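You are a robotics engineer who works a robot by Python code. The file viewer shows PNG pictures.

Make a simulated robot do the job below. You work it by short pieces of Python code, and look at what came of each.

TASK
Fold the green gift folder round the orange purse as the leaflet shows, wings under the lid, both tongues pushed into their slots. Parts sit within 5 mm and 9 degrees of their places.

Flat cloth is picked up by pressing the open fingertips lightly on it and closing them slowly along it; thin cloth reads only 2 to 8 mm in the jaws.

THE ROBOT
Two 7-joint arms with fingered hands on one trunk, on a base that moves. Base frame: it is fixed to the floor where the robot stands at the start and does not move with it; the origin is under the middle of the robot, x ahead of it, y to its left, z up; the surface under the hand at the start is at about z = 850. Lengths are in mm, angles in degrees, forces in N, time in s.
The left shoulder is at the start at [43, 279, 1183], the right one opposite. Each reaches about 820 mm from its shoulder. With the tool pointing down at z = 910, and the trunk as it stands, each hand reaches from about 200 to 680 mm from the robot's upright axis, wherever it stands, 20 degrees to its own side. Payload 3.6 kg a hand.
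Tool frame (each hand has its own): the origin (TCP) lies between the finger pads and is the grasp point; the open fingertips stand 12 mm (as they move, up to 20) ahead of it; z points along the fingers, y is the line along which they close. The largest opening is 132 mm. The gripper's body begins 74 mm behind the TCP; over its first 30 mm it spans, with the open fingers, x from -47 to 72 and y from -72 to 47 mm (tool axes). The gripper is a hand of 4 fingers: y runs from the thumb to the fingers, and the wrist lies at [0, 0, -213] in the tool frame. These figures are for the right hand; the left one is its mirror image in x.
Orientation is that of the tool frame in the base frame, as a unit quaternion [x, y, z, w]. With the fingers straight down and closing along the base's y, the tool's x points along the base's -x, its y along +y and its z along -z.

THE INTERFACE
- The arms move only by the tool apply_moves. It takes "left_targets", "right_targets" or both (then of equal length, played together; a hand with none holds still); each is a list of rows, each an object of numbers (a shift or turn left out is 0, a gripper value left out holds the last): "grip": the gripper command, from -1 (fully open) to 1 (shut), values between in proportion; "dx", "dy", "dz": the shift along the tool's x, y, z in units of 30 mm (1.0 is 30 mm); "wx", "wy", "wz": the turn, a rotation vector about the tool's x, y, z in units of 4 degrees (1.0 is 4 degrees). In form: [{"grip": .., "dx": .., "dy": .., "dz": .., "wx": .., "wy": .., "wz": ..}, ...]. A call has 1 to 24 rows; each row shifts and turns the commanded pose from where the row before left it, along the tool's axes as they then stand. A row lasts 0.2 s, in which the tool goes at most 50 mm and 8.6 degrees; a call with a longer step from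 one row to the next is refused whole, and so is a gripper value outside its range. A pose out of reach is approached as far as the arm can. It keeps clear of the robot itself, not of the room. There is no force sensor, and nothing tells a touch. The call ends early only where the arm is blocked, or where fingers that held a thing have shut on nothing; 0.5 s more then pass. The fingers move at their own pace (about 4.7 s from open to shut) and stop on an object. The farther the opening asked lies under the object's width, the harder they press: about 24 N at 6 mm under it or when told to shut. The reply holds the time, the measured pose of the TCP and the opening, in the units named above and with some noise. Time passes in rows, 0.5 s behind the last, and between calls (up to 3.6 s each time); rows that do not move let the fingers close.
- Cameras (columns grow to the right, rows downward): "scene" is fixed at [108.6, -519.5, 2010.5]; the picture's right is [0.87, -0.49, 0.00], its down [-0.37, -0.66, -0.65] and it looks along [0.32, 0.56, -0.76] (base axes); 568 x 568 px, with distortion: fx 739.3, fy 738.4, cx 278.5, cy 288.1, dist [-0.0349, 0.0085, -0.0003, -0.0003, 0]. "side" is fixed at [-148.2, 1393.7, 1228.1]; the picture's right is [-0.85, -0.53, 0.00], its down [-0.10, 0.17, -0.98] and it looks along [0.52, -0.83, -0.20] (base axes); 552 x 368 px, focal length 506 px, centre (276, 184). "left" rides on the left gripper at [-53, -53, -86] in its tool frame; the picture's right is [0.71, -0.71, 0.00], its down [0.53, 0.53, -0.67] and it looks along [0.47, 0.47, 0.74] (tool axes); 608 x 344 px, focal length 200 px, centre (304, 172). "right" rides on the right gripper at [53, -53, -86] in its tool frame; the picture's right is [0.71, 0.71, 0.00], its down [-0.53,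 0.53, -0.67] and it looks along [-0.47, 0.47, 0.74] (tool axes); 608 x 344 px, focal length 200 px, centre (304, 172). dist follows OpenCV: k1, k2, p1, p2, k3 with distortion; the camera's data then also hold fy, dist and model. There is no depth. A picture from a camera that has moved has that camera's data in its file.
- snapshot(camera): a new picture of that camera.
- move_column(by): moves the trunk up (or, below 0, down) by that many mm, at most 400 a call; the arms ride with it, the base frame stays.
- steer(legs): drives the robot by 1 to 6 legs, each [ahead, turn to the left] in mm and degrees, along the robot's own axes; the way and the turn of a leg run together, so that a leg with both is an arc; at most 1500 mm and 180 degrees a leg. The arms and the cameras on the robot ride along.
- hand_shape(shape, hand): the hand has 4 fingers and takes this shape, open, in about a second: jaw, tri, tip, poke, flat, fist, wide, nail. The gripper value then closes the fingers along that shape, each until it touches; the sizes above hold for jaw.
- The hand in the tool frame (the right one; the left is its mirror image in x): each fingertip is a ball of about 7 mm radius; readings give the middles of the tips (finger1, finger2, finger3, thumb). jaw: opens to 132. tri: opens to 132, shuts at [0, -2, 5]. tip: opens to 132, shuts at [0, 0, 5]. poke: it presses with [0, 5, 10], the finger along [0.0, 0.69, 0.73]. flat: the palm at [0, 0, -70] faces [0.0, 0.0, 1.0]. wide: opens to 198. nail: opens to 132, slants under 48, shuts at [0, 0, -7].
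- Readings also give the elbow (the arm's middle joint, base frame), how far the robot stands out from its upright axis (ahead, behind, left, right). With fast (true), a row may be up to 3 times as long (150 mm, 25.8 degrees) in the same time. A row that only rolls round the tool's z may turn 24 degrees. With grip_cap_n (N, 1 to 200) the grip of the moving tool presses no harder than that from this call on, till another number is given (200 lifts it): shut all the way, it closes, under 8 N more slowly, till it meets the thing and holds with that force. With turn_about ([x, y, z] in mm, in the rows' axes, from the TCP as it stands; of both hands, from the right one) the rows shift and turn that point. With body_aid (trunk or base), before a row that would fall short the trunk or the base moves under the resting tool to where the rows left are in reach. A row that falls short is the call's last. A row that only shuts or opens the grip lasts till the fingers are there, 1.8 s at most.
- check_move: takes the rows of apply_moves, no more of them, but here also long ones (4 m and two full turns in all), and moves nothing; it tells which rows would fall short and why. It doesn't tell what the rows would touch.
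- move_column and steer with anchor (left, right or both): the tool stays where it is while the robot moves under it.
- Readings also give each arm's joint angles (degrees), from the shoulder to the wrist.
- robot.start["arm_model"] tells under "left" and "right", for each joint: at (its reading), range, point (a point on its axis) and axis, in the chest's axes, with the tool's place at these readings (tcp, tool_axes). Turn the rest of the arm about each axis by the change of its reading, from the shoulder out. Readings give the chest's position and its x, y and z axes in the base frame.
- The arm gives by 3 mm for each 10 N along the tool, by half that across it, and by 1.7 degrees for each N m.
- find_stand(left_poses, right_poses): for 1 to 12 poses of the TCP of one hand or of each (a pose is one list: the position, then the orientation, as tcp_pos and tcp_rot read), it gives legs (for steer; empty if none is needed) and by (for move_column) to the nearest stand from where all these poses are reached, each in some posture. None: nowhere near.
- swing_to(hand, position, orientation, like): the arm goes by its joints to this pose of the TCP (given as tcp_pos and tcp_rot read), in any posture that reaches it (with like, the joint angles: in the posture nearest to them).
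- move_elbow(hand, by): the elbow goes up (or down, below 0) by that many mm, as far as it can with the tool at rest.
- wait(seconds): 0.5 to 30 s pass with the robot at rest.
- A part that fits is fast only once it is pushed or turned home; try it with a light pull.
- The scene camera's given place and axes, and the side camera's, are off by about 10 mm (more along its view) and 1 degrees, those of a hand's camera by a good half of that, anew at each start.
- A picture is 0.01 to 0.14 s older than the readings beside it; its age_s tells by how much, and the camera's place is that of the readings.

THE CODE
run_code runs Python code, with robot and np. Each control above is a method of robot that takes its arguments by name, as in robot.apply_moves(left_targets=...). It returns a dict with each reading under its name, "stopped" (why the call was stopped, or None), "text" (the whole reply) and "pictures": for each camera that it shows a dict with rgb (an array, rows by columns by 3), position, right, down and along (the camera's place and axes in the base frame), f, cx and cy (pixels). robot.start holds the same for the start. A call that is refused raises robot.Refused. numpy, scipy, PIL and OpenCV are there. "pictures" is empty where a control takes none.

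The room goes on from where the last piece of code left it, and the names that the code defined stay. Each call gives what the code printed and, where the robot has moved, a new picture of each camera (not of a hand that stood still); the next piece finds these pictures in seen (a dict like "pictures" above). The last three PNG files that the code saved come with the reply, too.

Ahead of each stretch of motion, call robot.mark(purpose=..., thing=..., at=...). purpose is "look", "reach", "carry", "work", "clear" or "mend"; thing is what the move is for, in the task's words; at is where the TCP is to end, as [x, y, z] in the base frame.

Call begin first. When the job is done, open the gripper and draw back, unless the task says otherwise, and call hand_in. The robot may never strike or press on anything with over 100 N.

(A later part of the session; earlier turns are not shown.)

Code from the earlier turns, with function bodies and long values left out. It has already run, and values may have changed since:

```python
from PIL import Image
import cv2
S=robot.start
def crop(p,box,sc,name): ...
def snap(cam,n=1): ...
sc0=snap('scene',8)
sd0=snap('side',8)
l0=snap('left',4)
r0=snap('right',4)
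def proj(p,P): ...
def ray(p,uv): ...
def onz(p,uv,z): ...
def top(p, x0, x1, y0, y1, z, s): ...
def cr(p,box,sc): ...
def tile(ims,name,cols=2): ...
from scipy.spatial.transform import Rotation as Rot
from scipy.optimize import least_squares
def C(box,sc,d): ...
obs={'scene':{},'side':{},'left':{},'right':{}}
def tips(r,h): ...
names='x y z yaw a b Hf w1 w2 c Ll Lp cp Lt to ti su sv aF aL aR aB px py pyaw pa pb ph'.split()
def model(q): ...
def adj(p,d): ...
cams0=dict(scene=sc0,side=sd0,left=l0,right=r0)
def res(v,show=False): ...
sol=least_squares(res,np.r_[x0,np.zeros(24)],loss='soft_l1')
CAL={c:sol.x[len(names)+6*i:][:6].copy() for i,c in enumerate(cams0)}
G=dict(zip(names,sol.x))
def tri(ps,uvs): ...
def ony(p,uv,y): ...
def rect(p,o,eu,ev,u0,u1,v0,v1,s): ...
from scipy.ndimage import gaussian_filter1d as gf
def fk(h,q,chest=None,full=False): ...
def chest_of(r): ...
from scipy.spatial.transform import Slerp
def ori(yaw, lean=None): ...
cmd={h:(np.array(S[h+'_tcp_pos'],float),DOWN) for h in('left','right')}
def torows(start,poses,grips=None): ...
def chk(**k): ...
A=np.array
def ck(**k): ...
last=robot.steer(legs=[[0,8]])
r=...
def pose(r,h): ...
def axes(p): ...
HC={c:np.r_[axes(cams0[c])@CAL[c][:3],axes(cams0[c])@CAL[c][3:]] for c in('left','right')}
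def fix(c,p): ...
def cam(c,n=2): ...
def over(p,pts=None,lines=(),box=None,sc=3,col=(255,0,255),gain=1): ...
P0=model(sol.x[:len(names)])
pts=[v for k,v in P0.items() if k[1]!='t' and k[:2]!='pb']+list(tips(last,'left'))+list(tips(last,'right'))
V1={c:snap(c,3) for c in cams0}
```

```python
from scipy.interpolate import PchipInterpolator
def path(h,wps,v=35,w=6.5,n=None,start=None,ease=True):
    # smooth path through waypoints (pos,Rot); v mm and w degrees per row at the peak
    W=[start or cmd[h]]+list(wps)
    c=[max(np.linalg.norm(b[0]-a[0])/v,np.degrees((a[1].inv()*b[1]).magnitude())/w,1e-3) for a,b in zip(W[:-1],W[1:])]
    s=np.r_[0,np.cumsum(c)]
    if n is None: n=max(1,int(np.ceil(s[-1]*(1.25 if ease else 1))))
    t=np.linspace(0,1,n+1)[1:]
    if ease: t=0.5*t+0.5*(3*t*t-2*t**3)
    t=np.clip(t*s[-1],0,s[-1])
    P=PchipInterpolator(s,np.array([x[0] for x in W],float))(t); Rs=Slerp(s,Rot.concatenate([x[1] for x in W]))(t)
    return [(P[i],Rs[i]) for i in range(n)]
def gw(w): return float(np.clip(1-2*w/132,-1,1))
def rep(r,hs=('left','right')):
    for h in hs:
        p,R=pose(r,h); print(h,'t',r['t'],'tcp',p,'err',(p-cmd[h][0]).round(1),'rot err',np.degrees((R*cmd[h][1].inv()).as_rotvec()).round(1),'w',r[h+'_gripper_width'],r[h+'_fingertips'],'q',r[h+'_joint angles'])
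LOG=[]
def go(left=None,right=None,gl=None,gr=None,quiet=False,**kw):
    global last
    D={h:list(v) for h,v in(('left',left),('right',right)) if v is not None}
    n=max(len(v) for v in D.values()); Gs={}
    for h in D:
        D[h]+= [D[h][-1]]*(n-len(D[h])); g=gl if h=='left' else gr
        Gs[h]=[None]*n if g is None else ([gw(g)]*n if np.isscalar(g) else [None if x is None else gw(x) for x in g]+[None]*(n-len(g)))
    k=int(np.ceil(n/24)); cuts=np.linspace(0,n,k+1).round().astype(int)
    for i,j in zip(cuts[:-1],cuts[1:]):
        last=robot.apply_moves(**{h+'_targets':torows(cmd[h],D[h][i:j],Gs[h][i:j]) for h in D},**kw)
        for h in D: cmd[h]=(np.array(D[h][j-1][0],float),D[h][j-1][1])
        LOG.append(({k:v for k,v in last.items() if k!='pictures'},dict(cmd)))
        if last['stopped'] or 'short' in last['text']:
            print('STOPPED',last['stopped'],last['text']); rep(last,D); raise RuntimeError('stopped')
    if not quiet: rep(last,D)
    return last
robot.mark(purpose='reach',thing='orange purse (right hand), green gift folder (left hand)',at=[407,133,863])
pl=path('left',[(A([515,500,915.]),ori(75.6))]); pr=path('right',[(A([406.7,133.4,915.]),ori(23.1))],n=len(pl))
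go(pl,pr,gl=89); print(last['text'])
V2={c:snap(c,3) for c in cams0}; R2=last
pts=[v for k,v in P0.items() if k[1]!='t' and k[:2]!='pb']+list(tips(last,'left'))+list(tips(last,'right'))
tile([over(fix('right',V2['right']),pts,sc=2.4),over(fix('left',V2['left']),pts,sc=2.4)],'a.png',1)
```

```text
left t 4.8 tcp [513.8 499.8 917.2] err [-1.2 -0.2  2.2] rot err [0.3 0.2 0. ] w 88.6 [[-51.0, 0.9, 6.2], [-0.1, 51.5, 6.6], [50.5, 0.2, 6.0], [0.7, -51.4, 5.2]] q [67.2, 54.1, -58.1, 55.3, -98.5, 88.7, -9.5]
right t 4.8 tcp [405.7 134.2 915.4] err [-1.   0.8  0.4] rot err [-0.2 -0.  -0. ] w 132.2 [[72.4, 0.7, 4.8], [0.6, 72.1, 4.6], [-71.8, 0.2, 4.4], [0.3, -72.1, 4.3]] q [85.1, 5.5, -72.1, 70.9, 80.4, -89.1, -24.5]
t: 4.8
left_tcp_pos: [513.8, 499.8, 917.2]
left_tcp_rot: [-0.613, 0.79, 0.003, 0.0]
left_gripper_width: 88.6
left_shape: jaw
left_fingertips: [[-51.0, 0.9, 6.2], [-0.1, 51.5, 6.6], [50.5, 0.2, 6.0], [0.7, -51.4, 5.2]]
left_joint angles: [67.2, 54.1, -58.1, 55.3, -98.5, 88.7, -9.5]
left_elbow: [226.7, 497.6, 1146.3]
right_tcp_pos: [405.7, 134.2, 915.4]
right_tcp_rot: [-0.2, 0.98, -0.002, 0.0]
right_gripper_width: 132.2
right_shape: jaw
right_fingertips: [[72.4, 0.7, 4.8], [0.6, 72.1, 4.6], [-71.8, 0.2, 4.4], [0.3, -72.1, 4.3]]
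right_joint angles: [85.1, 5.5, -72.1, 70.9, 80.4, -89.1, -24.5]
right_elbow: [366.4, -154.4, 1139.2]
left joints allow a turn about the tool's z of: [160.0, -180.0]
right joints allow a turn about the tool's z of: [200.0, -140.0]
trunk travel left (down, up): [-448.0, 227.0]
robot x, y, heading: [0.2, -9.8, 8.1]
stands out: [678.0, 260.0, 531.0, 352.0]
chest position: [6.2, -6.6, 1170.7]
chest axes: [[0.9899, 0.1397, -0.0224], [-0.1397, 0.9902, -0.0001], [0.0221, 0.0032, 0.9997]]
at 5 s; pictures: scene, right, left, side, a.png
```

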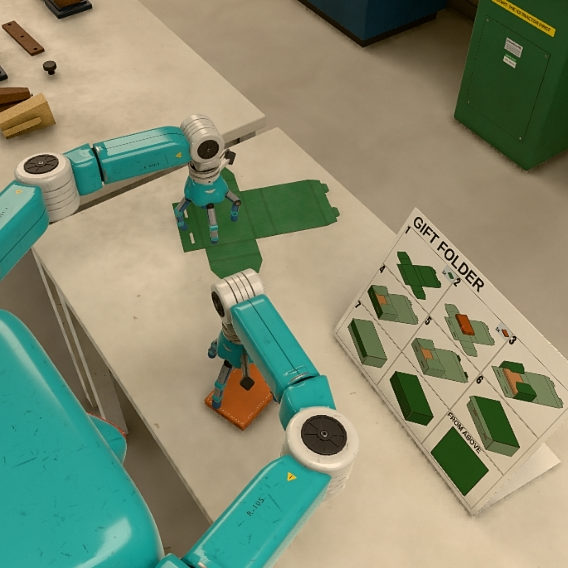

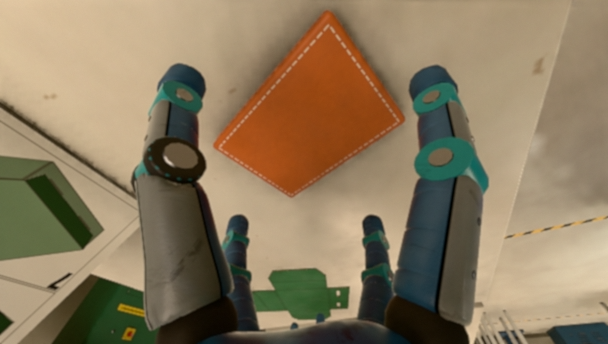

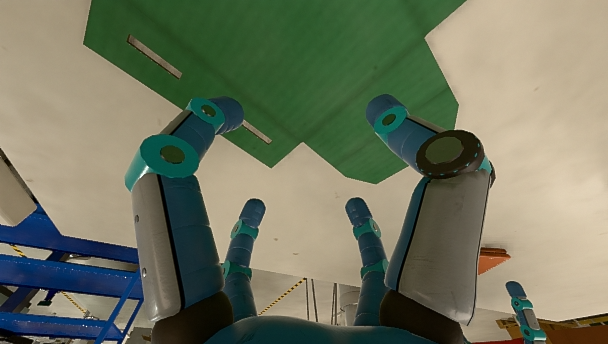

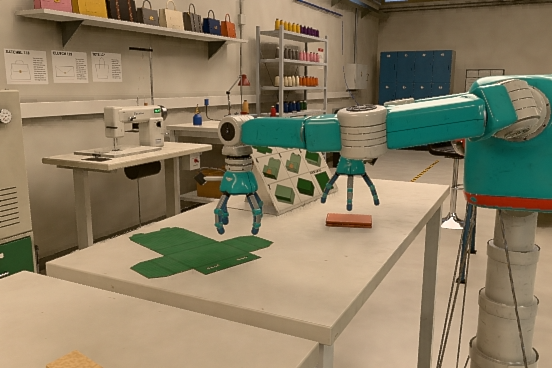

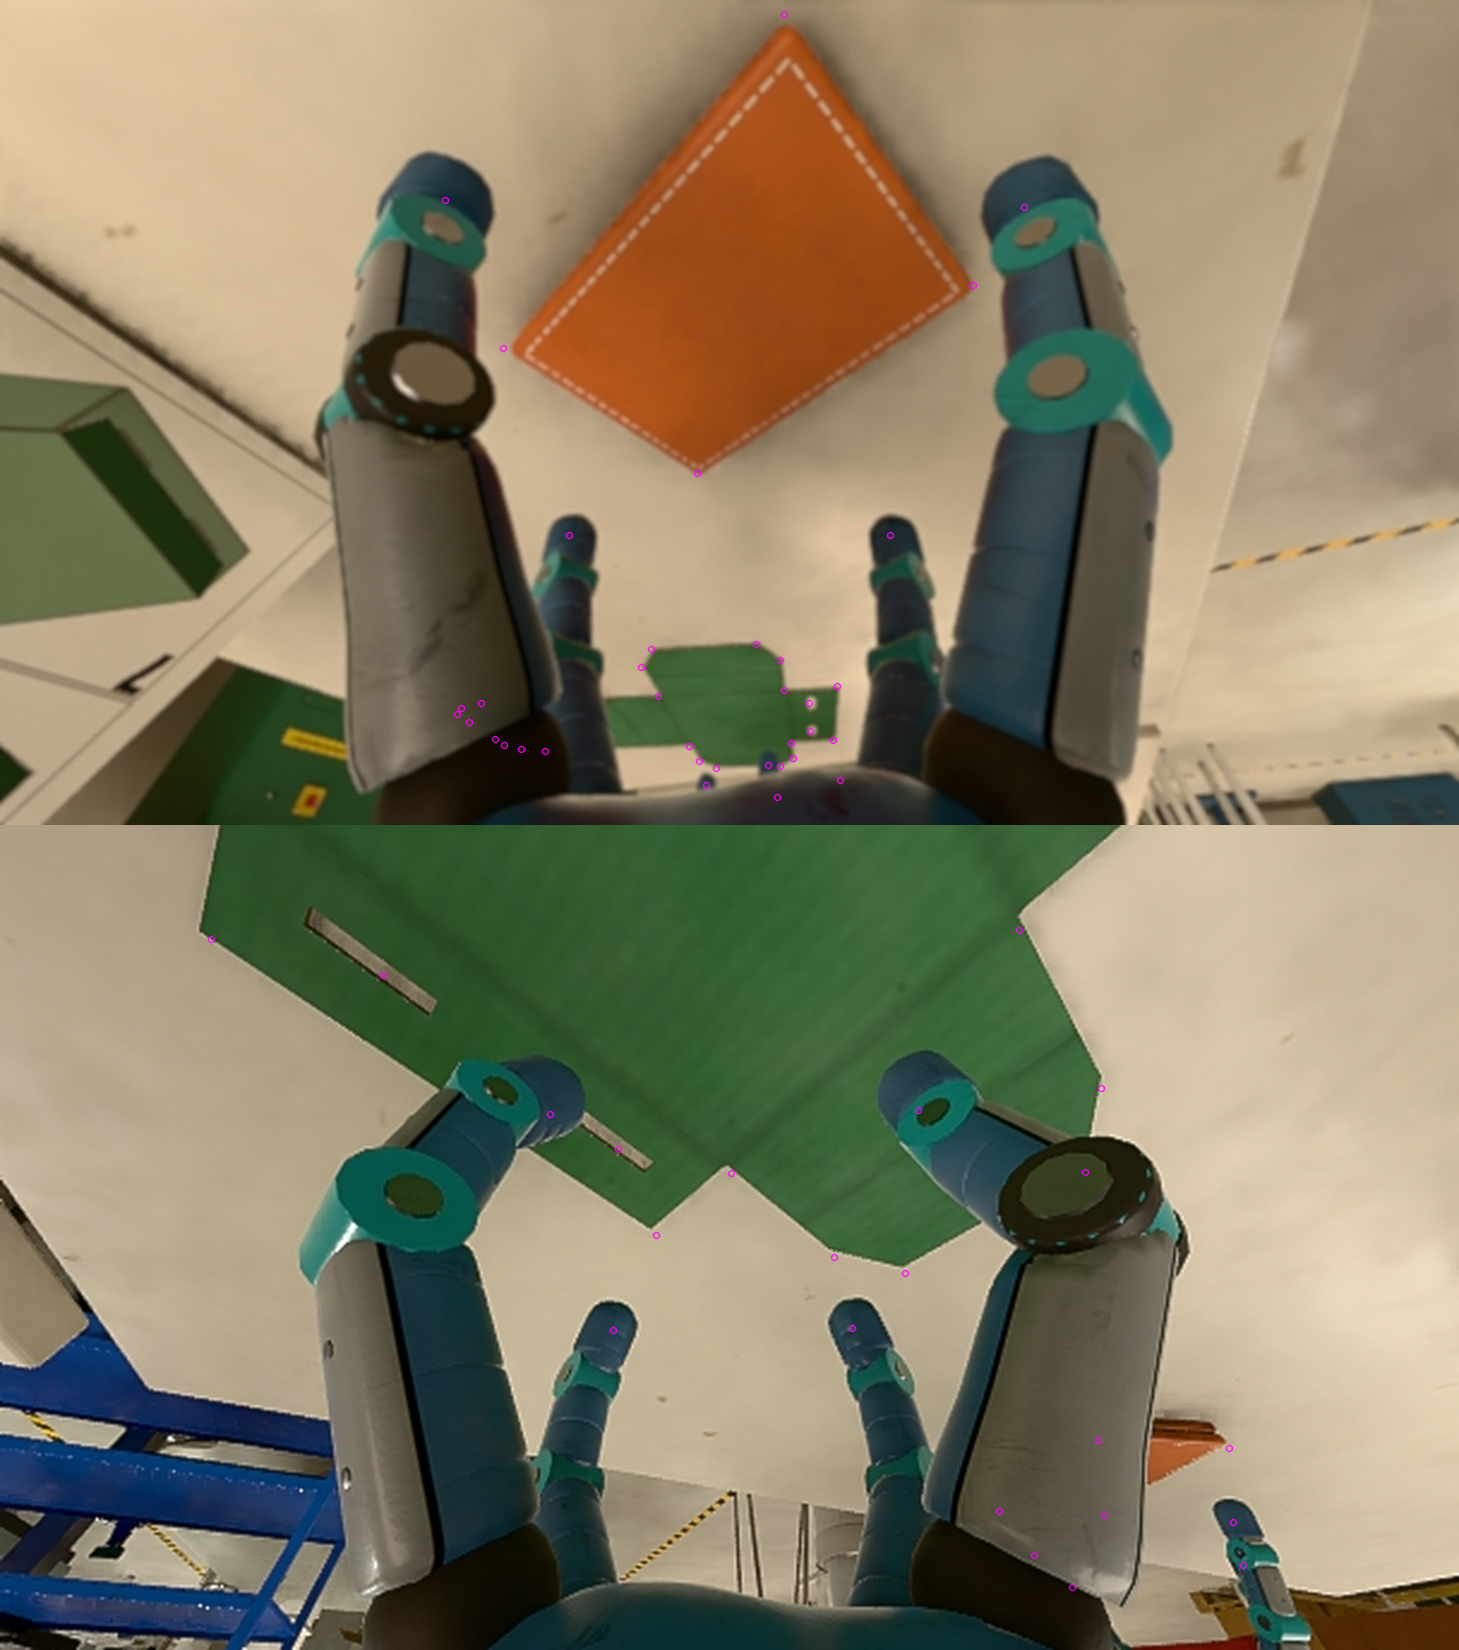

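```python
from scipy.ndimage import map_coordinates as mc
def samp(img,uv): return mc(img,[uv[...,1]-0.5,uv[...,0]-0.5],order=1,mode='nearest')
def masks(p):
    f=p['rgb'].astype(float); r,g,b=f[...,0],f[...,1],f[...,2]
    green=((g>1.18*r)&(g>1.3*b)&(r>0.3*g)&(g<150)).astype(float)
    table=((r>125)&(r>=g*0.98)&(g>0.8*r)&(b>0.55*r)).astype(float)
    return green,table,r
def edge_obs(p,segs,rng=6,step=5):
    # segs: list of (a,b,outward) in 3D -> (segment index, measured uv)
    green,table,r=masks(p); H,W=r.shape; out=[]
    for i,(a,b,nrm) in enumerate(segs):
        if min((a-p['position'])@p['along'],(b-p['position'])@p['along'])<10: 
            ts=np.linspace(.05,.95,30)
        else:
            Lp=np.linalg.norm(np.diff(proj(p,[a,b]),axis=0))
            if Lp<6: continue
            m=min(.35,3/Lp); ts=np.linspace(m,1-m,int(min(14,max(2,Lp/step))))
        for t in ts:
            P=a+(b-a)*t
            if (P-p['position'])@p['along']<10: continue
            u0,u1,u2=proj(p,[P,P+(b-a)*1e-3,P+nrm*.1]); d=(u1-u0)/np.linalg.norm(u1-u0); n=np.array([-d[1],d[0]])
            if n@(u2-u0)<0:n=-n
            if not(5<u0[0]<W-5 and 5<u0[1]<H-5): continue
            s=np.arange(-rng,rng+.01,.25); pr=samp(r,u0+s[:,None]*n); k=np.argmax(np.gradient(gf(pr,2)))
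            c=u0+s[k]*n
            if samp(green,(c-2.5*n)[None])[0]<.9 or samp(table,(c+2.5*n)[None])[0]<.9: continue
            s=np.arange(-3,3.01,.25); pr=samp(r,c+s[:,None]*n); mid=(pr[:2].mean()+pr[-2:].mean())/2
            j=np.where((pr[:-1]<mid)&(pr[1:]>=mid))[0]
            if len(j)!=1: continue
            j=j[0]; out.append((i,t,c+n*(s[j]+.25*(mid-pr[j])/(pr[j+1]-pr[j]))))
    return out
gn='x y z yaw t a bf bb uf w1 w2 c ul up cp ut to ti'.split()
g0=[G['x'],G['y'],G['z'],G['yaw'],1.5,54,76,76,98.4,138.4,169.5,15.7,214,238.6,67,250.4,51,28]
def flat_segs(g,campos):
    g=dict(zip(gn,g)); a=g['a']
    half=[(-g['uf'],g['bf']),(-a,g['bf']),(-a,g['w1']),(-a+g['c'],g['w2']),(a-g['c'],g['w2']),(a,g['w1']),(a,g['bb']),(g['ul'],g['bb']),(g['up'],g['cp']),(g['up'],g['to']+4),(g['ut'],g['to']),(g['ut'],g['ti']),(g['up'],g['ti']-4)]
    poly=np.array(half+[(u,-v) for u,v in half[::-1]]); c,s=np.cos(np.radians(g['yaw'])),np.sin(np.radians(g['yaw']))
    Pw=np.c_[poly@np.array([[c,s],[-s,c]])+[g['x'],g['y']],np.full(len(poly),g['z'])]; segs=[]
    for a_,b_ in zip(Pw,np.roll(Pw,-1,0)):
        d=(b_-a_)/np.linalg.norm(b_-a_); n=np.array([-d[1],d[0],0]); dz=np.array([0,0,-g['t']]) if n@(campos-a_)>0 else 0
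        segs.append((a_+dz,b_+dz,n))
    return segs
def edge_res(p,segs,ob):
    if not ob: return np.zeros(0)
    a=np.array([segs[i][0] for i,_,_ in ob]);b=np.array([segs[i][1] for i,_,_ in ob]);nn=np.array([segs[i][2] for i,_,_ in ob]);t=np.array([o[1] for o in ob])[:,None];uv=np.array([o[2] for o in ob])
    P=a+(b-a)*t;u0=proj(p,P);d=proj(p,P+(b-a)*1e-3)-u0;d/=np.linalg.norm(d,axis=1,keepdims=True);n=np.c_[-d[:,1],d[:,0]]
    n*=np.sign(((proj(p,P+nn*.1)-u0)*n).sum(1))[:,None]
    return ((uv-u0)*n).sum(1)
tile([cr(V2['left'],(204,185,404,265),7),cr(V2['left'],(110,20,210,90),8)],'a.png',1)
tile([cr(V2['right'],(200,0,420,205),6)],'b.png',1)
tile([cr(V2['side'],(200,170,400,245),7),cr(V2['scene'],(165,185,255,255),8)],'c.png',1)
```

```text
at 5 s; pictures: a.png, b.png, c.png
```

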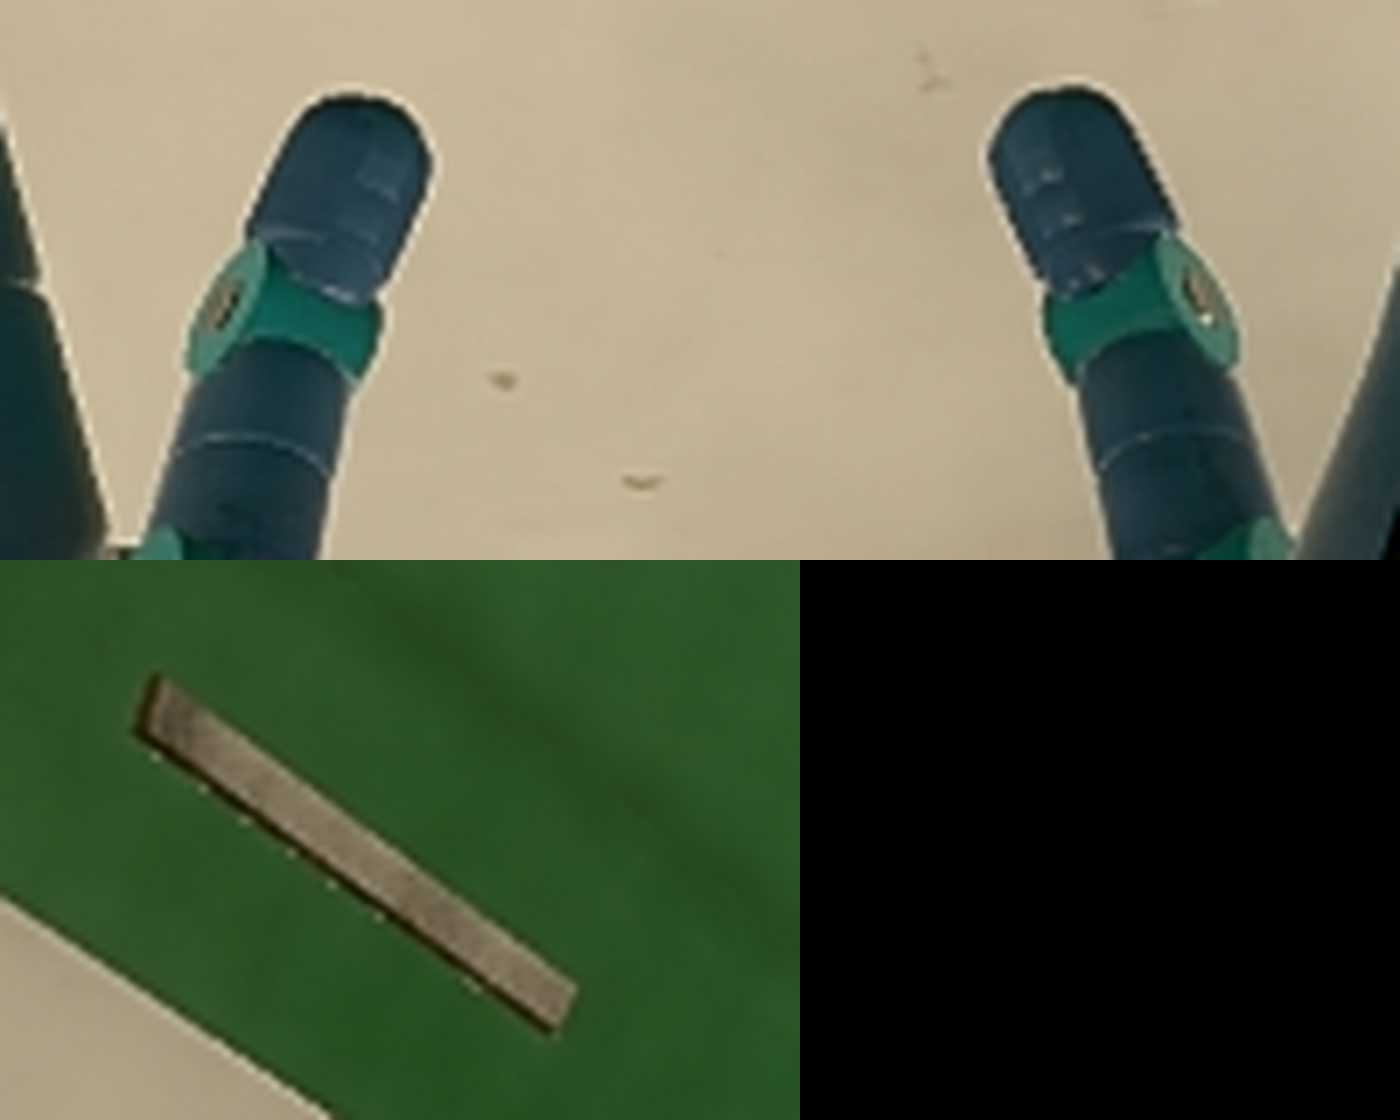

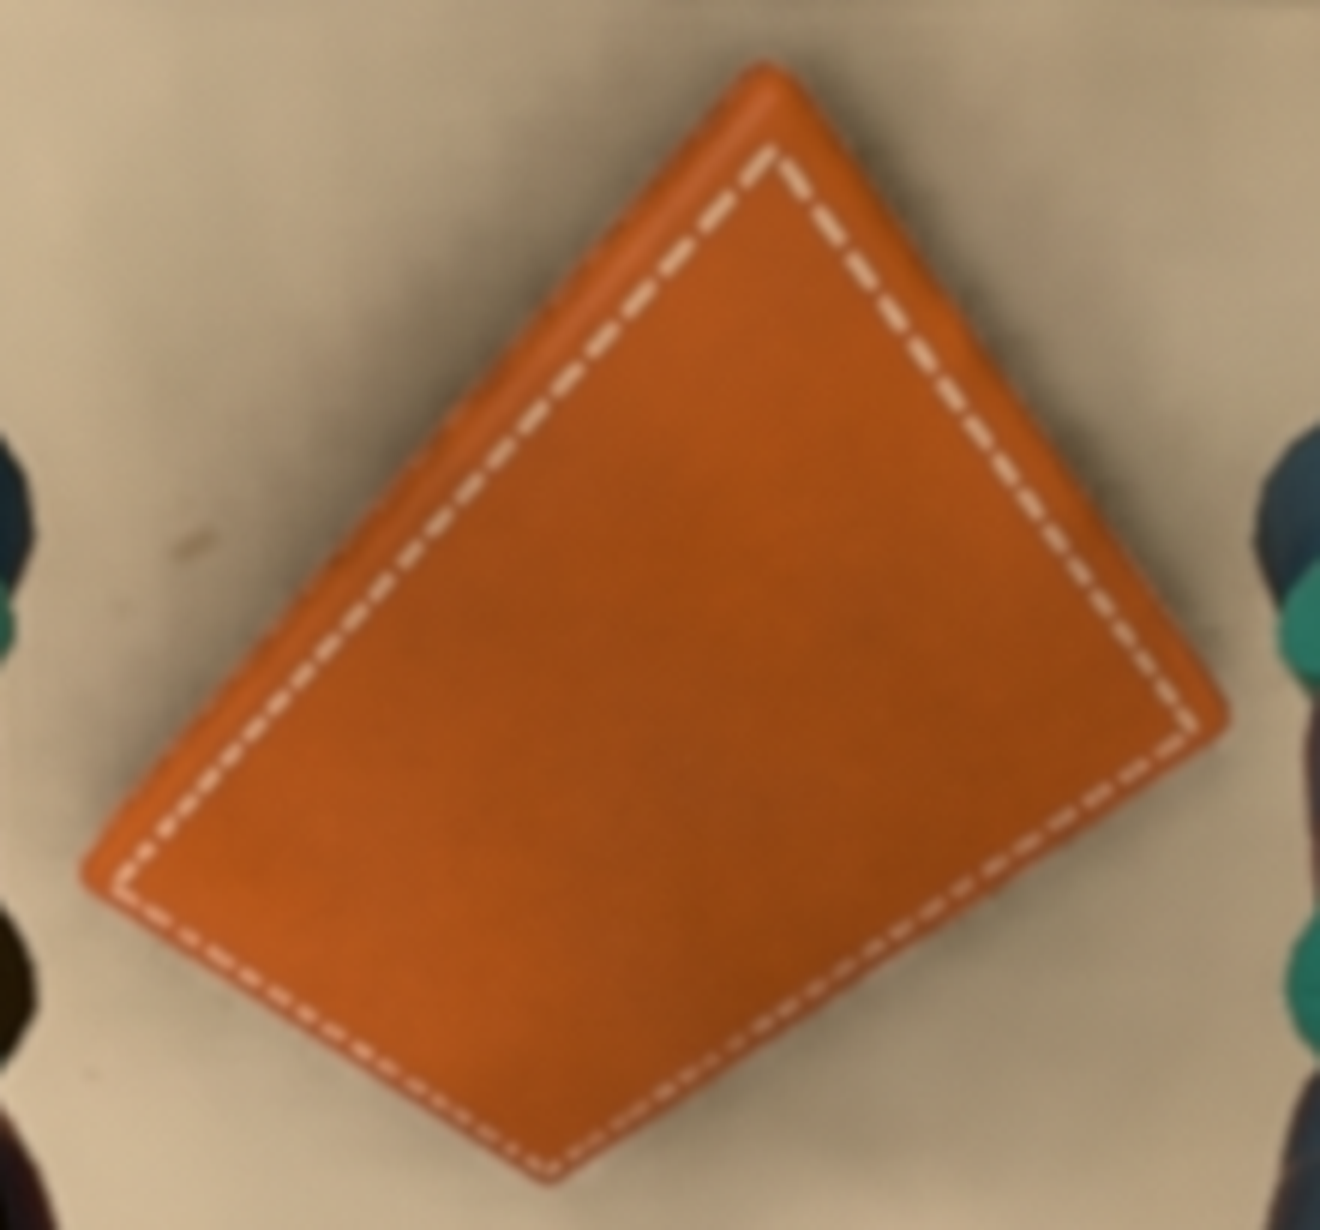

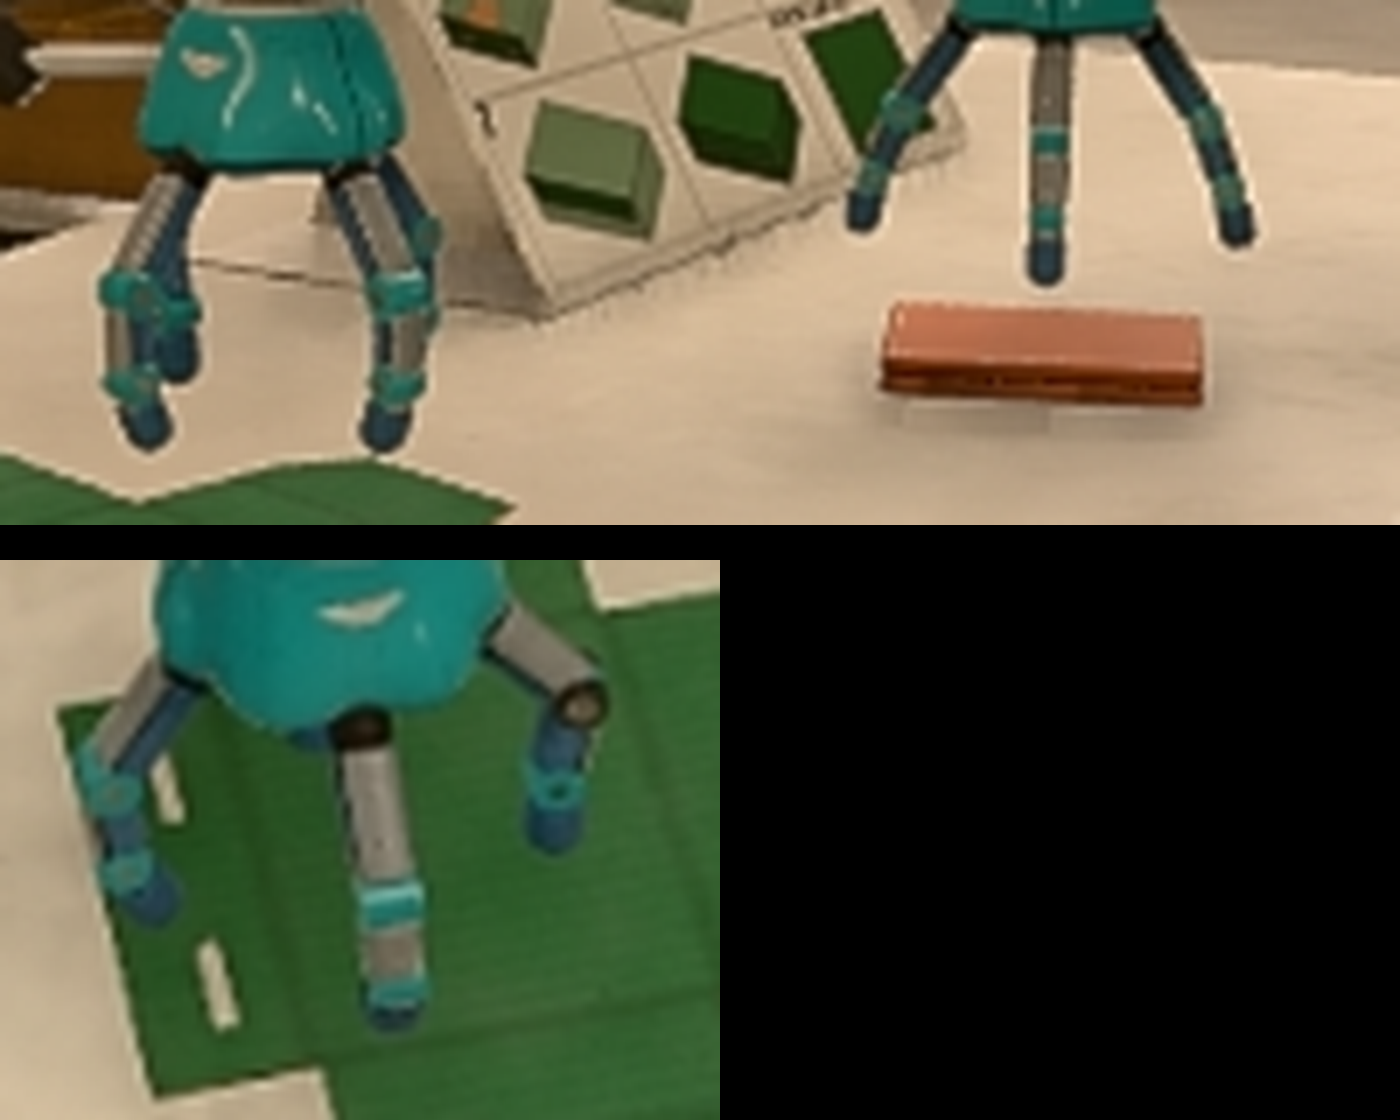

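```python
views=[('scene',sc0),('scene',V2['scene']),('side',sd0),('left',l0),('left',V1['left']),('left',V2['left']),('right',r0),('right',V1['right']),('right',V2['right'])]
pobs=[[] for _ in views]
def addtips(i,r,d):
    for k,uv in d.items():
        if k[1]=='t' and k[0] in 'lr': pobs[i].append((tips(r,'left' if k[0]=='l' else 'right')[int(k[2])],uv,1.0 if views[i][0] in HC else .5))
addtips(0,S,obs['scene']);addtips(2,S,obs['side']);addtips(3,S,obs['left']);addtips(6,S,obs['right'])
addtips(5,R2,dict(lt1=(255.1,208.6),lt2=(355.7,207.6)))
addtips(2,R2,C((200,170),7,dict(lt0=(149,427),lt1=(384,428),lt3=(178,362),rt2=(862,215),rt1=(1046,267),rt0=(1237,230))))
addtips(0,R2,C((165,185-70),8,dict(lt1=(152,900),lt3=(553,828),lt2=(392,1003))))
stitch={8:C((200,0),6,dict(nr=(773,147),nl=(1197,733),fl=(548,1170),fr=(115,888))),6:C((300,45),7,dict(nr=(311,118),nl=(634,268),fl=(360,682),fr=(85,582))),0:C((195,340),10,dict(nl=(127,597),nr=(477,838),fr=(882,397),fl=(537,170)))}
cn=['scene','side','left','right']; ng=len(gn)
def vcam(v,i,mount_only=False):
    c,p=views[i]; d=v[ng+6*cn.index(c):][:6]
    if c not in HC: return adj(p,d)
    M=axes(p).T; q=adj(p,np.r_[M@d[:3],M@d[3:]])
    return q if mount_only else adj(q,v[ng+30+6*(i-3):][:6])
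def res2(v,show=False):
    out=[]; pu=v[ng+24:ng+30]
    for i in range(len(views)):
        q=vcam(v,i); e=edge_res(q,flat_segs(v[:ng],q['position']),EO[i])-v[-4+cn.index(views[i][0])]; out+=list(e/0.45)
        qq=vcam(v,i,True); e2=[(proj(qq,P)[0]-uv)/s for P,uv,s in pobs[i]]
        for k,uv in stitch.get(i,{}).items():
            s,t=dict(nl=(-1,1),nr=(-1,-1),fl=(1,1),fr=(1,-1))[k]
            e2.append((proj(q,Rot.from_euler('z',pu[2],degrees=True).apply([s*pu[3],t*pu[4],0])+[pu[0],pu[1],pu[5]])[0]-uv)/.45)
        out+=list(np.ravel(e2))
        if show: print(views[i][0],len(e),e.std().round(2),np.round(e2,1).tolist())
    for j,c in enumerate(cn):
        d=v[ng+6*j:][:6]; s=.55 if c in HC else 1; out+=list(d[:3]/(8*s))+list(d[3:]/(.7*s))
    out+=list((v[ng+30:-4].reshape(-1,6)/[.5,.5,.5,.15,.15,.15]).ravel())+list(v[-4:]/.25)+[(v[4]-2)/1]
    return np.array(out)
v=np.r_[g0,CAL['scene'],CAL['side'],HC['left'],HC['right'],[406.7,133.4,23.1,57,40,864],np.zeros(36),np.zeros(4)]
for it in range(2):
    EO=[edge_obs(vcam(v,i),flat_segs(v[:ng],vcam(v,i)['position']),rng=7 if(i==5 and it==0) else 3) for i in range(len(views))]
    s2=least_squares(res2,v,loss='soft_l1',max_nfev=15); v=s2.x
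sd=np.sqrt(np.diag(np.linalg.pinv(s2.jac.T@s2.jac)))
print({n:(round(a,1),round(b,1)) for n,a,b in zip(gn,v.tolist(),sd.tolist())}); print(v[ng:-4].reshape(-1,6).round(2)); print(sd[ng:ng+30].reshape(-1,6).round(2)); print(v[-4:]); res2(v,True)
```

```text
{'x': (567.0, 0.5), 'y': (552.0, 0.6), 'z': (851.1, 0.6), 'yaw': (-14.4, 0.1), 't': (1.4, 0.5), 'a': (54.2, 0.2), 'bf': (75.5, 0.3), 'bb': (75.6, 0.4), 'uf': (99.0, 0.3), 'w1': (137.9, 0.6), 'w2': (169.5, 0.5), 'c': (15.9, 0.3), 'ul': (212.8, 4.1), 'up': (238.6, 0.6), 'cp': (67.8, 1.2), 'ut': (250.3, 0.7), 'to': (53.1, 1692.3), 'ti': (45.9, 2315.7)}
[[ 5.7900e+00  1.5090e+01 -2.3190e+01 -5.4000e-01  1.0000e-01  2.9000e-01]
 [ 4.8000e+00 -3.8000e-01 -4.5000e-01 -3.3000e-01 -4.0000e-02  2.9000e-01]
 [-1.8000e-01 -4.8300e+00  7.5000e-01 -3.0000e-01 -1.4000e-01  5.3000e-01]
 [-1.5300e+00 -5.7400e+00 -1.5900e+00  3.1000e-01  3.8000e-01 -2.4000e-01]
 [ 4.0640e+02  1.3418e+02  2.3080e+01  5.6800e+01  3.9680e+01  8.6678e+02]
 [ 1.4000e-01  6.0000e-02  2.0000e-02  2.0000e-02 -8.0000e-02 -4.0000e-02]
 [-1.1000e-01 -1.4000e-01 -3.0000e-02 -7.0000e-02  5.0000e-02 -4.0000e-02]
 [-2.6000e-01  5.0000e-02  7.0000e-02 -5.0000e-02  1.6000e-01  0.0000e+00]
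 [ 2.0000e-02  3.6000e-01  1.0000e-02  2.0000e-02  7.0000e-02 -2.0000e-02]
 [-1.1000e-01 -3.0000e-02 -2.0000e-02  2.0000e-02  2.0000e-02  4.0000e-02]
 [ 4.5000e-01 -3.4000e-01  4.0000e-02 -3.0000e-02 -1.2000e-01  0.0000e+00]]
[[2.17 2.39 2.57 0.1  0.07 0.1 ]
 [2.71 2.06 1.92 0.07 0.09 0.12]
 [0.58 0.74 0.72 0.18 0.15 0.13]
 [0.69 0.63 1.1  0.12 0.14 0.13]
 [0.74 1.09 0.18 0.4  0.3  1.38]]
[-0.00293391 -0.06699201  0.02932445 -0.32997247]
scene 75 0.09 [[0.4, 0.1], [0.2, 0.2], [-1.3, 0.2], [-0.0, 0.2], [1.1, -1.1], [0.9, -0.6], [-0.5, -0.6], [0.2, -0.7], [-0.2, -0.7], [-0.5, 0.5], [-0.5, 0.3], [-0.0, 0.6]]
scene 68 0.45 []
side 64 0.13 [[0.7, 0.0], [0.0, 0.5], [0.2, 0.6], [0.0, 0.2], [0.2, -0.1], [0.2, -0.6], [0.2, -0.1], [1.1, -0.0], [-0.8, 0.6], [0.6, 0.2], [0.8, -0.1], [0.0, -0.4], [-0.7, -0.1]]
left 49 0.08 [[-0.5, -1.1], [1.8, -1.6]]
left 32 0.08 []
left 70 0.1 [[0.3, 0.5], [-0.3, 0.7]]
right 38 0.07 [[0.1, -0.1], [0.3, -0.1], [0.8, -0.3], [-0.0, 1.2], [-0.4, 0.4], [0.2, 0.3]]
right 46 0.06 []
right 46 0.09 [[-0.2, 0.0], [-0.4, -1.2], [0.6, 1.2], [-0.3, -0.2]]
at 5 s; pictures: none, as the robot has not moved
```

```python
np.set_printoptions(suppress=True,linewidth=170)
CAL['scene'],CAL['side'],HC['left'],HC['right']=[v[ng+6*j:][:6].copy() for j in range(4)]
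gfit=v[:ng].copy(); gfit[-2:]=[51,28]; vcal=v.copy()
def resync(h,r=None,rot=False):
    p,R=pose(r or last,h); cmd[h]=(p,R if rot else cmd[h][1])
resync('left');resync('right')
pl=path('left',[(A([515,501.5,866.]),ori(75.6))],v=15); pr=path('right',[(A([406.4,134.2,864.3]),ori(23.1))],v=15)
go(pl,pr)
```

```text
left t 6.3 tcp [518.3 500.9 866.6] err [ 3.3 -0.6  0.6] rot err [0.3 0.2 0. ] w 88.6 [[-51.0, 0.9, 6.2], [-0.1, 51.5, 6.6], [50.5, 0.2, 6.0], [0.7, -51.4, 5.2]] q [64.3, 50.2, -59.4, 49.9, -99.8, 83.4, -12.0]
right t 6.3 tcp [405.7 133.1 866.1] err [-0.7 -1.1  1.8] rot err [-0.2 -0.  -0. ] w 132.2 [[72.4, 0.7, 4.8], [0.6, 72.1, 4.6], [-71.8, 0.2, 4.4], [0.3, -72.1, 4.3]] q [80.6, 3.5, -75.3, 67.6, 76.9, -85.0, -26.3]
at 6 s; pictures: scene, right, left, side
```

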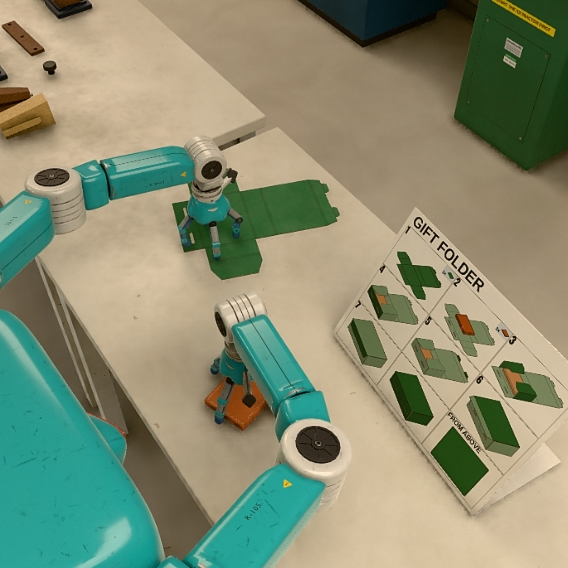

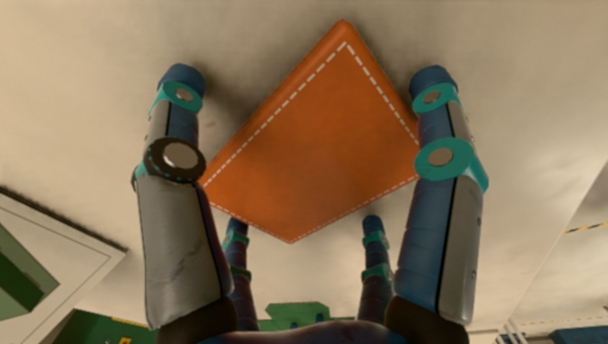

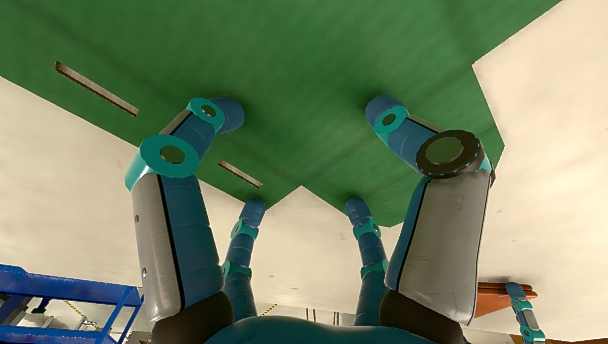

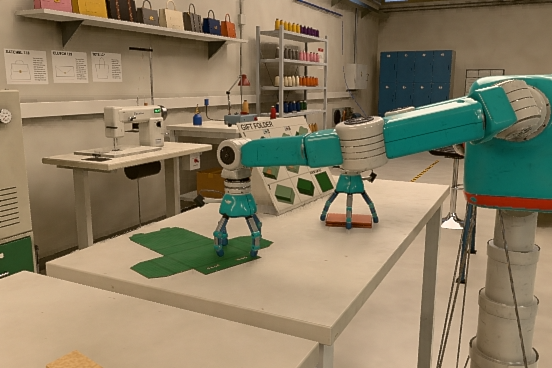

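```python
def fit_flat(ps,g,free=(0,1,2,3),rngs=(8,3),show=True):
    g=np.array(g,float); free=list(free)
    for rng in rngs:
        E=[edge_obs(p,flat_segs(g,p['position']),rng=rng) for p in ps]
        def f(x):
            h=g.copy();h[free]=x
            return np.concatenate([edge_res(p,flat_segs(h,p['position']),e) for p,e in zip(ps,E)])/.3
        s=least_squares(f,g[free],loss='cauchy' if rng<4 else 'soft_l1'); g[free]=s.x
    if show: print('flat fit',g[:4].round(2),'n',[len(e) for e in E],'med px',(np.median(abs(s.fun))*.3).round(2))
    return g
fit_flat([cam('left')],gfit)
go(path('left',[(A([515,501.5,860.5]),ori(75.6))],n=4),path('right',[(A([406.6,134.6,863.]),ori(23.1))],n=2)+[(A([406.6,134.6,863.]),ori(23.1))]*7,gr=80)
fit_flat([cam('left')],gfit);
```

```text
flat fit [567.9  550.37 850.42 -14.39] n [50] med px 0.13
left t 8.5 tcp [516.7 501.1 864.7] err [ 1.7 -0.4  4.2] rot err [0.1 0.2 0. ] w 88.5 [[-50.2, -0.1, 5.3], [0.1, 50.8, 5.2], [50.8, 0.5, 5.6], [0.7, -51.4, 5.2]] q [64.1, 50.0, -59.4, 49.4, -99.7, 83.1, -12.3]
right t 8.5 tcp [405.9 133.7 865.9] err [-0.7 -0.9  2.9] rot err [-0.3 -0.1 -0. ] w 101.2 [[61.7, 0.2, 7.1], [-0.6, 46.6, 6.0], [-62.8, -0.5, 7.6], [0.7, -48.7, 6.1]] q [80.6, 3.3, -75.3, 67.2, 76.8, -85.0, -26.4]
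flat fit [567.04 550.68 850.86 -14.43] n [49] med px 0.12
at 9 s; pictures: scene, right, side
```

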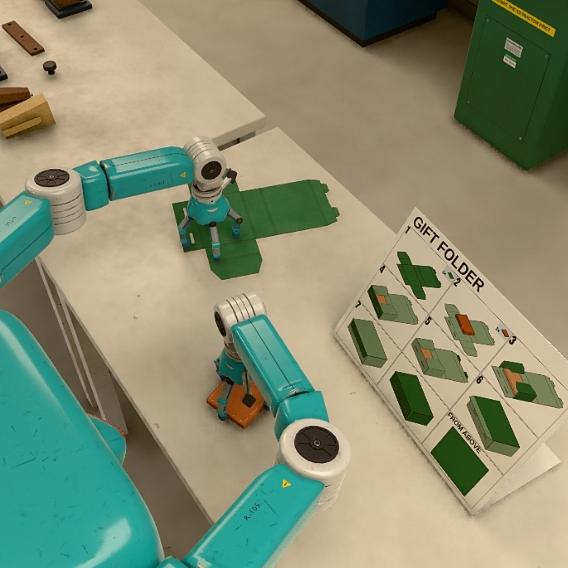

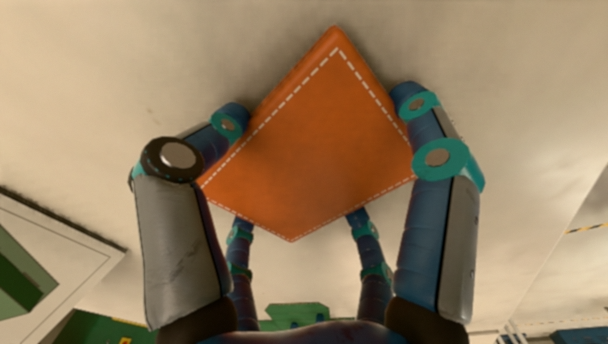

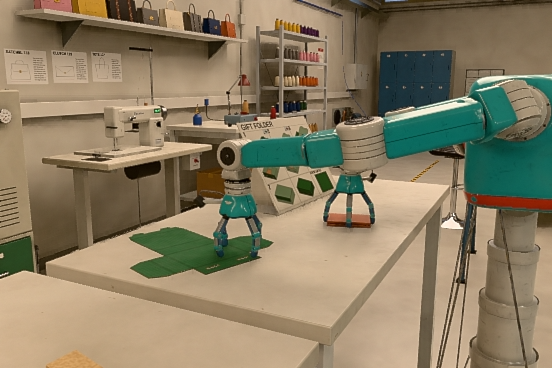

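```python
pR=cam('right');pS=cam('side');pL=cam('left')
T=list(tips(last,'left'))+list(tips(last,'right'))
tile([over(pR,T,box=(130,10,480,280),sc=4,gain=1.6),over(pS,T,box=(200,190,400,270),sc=7)],'a.png',1)
over(pL,T,box=(130,60,480,280),sc=4,gain=1.5).save('b.png')
print(last['text'])
```

```text
t: 8.5
left_tcp_pos: [516.7, 501.1, 864.7]
left_tcp_rot: [-0.613, 0.79, 0.002, -0.001]
left_gripper_width: 88.5
left_shape: jaw
left_fingertips: [[-50.2, -0.1, 5.3], [0.1, 50.8, 5.2], [50.8, 0.5, 5.6], [0.7, -51.4, 5.2]]
left_joint angles: [64.1, 50.0, -59.4, 49.4, -99.7, 83.1, -12.3]
left_elbow: [230.9, 482.4, 1119.6]
right_tcp_pos: [405.9, 133.7, 865.9]
right_tcp_rot: [-0.2, 0.98, -0.003, 0.0]
right_gripper_width: 101.2
right_shape: jaw
right_fingertips: [[61.7, 0.2, 7.1], [-0.6, 46.6, 6.0], [-62.8, -0.5, 7.6], [0.7, -48.7, 6.1]]
right_joint angles: [80.6, 3.3, -75.3, 67.2, 76.8, -85.0, -26.4]
right_elbow: [363.0, -149.8, 1113.8]
left joints allow a turn about the tool's z of: [160.0, -180.0]
right joints allow a turn about the tool's z of: [210.0, -140.0]
trunk travel left (down, up): [-448.0, 227.0]
robot x, y, heading: [0.2, -9.8, 8.1]
stands out: [681.0, 260.0, 518.0, 353.0]
chest position: [6.6, -7.0, 1170.4]
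chest axes: [[0.99, 0.1397, -0.0218], [-0.1397, 0.9902, 0.0002], [0.0216, 0.0028, 0.9998]]
at 9 s; pictures: b.png
```

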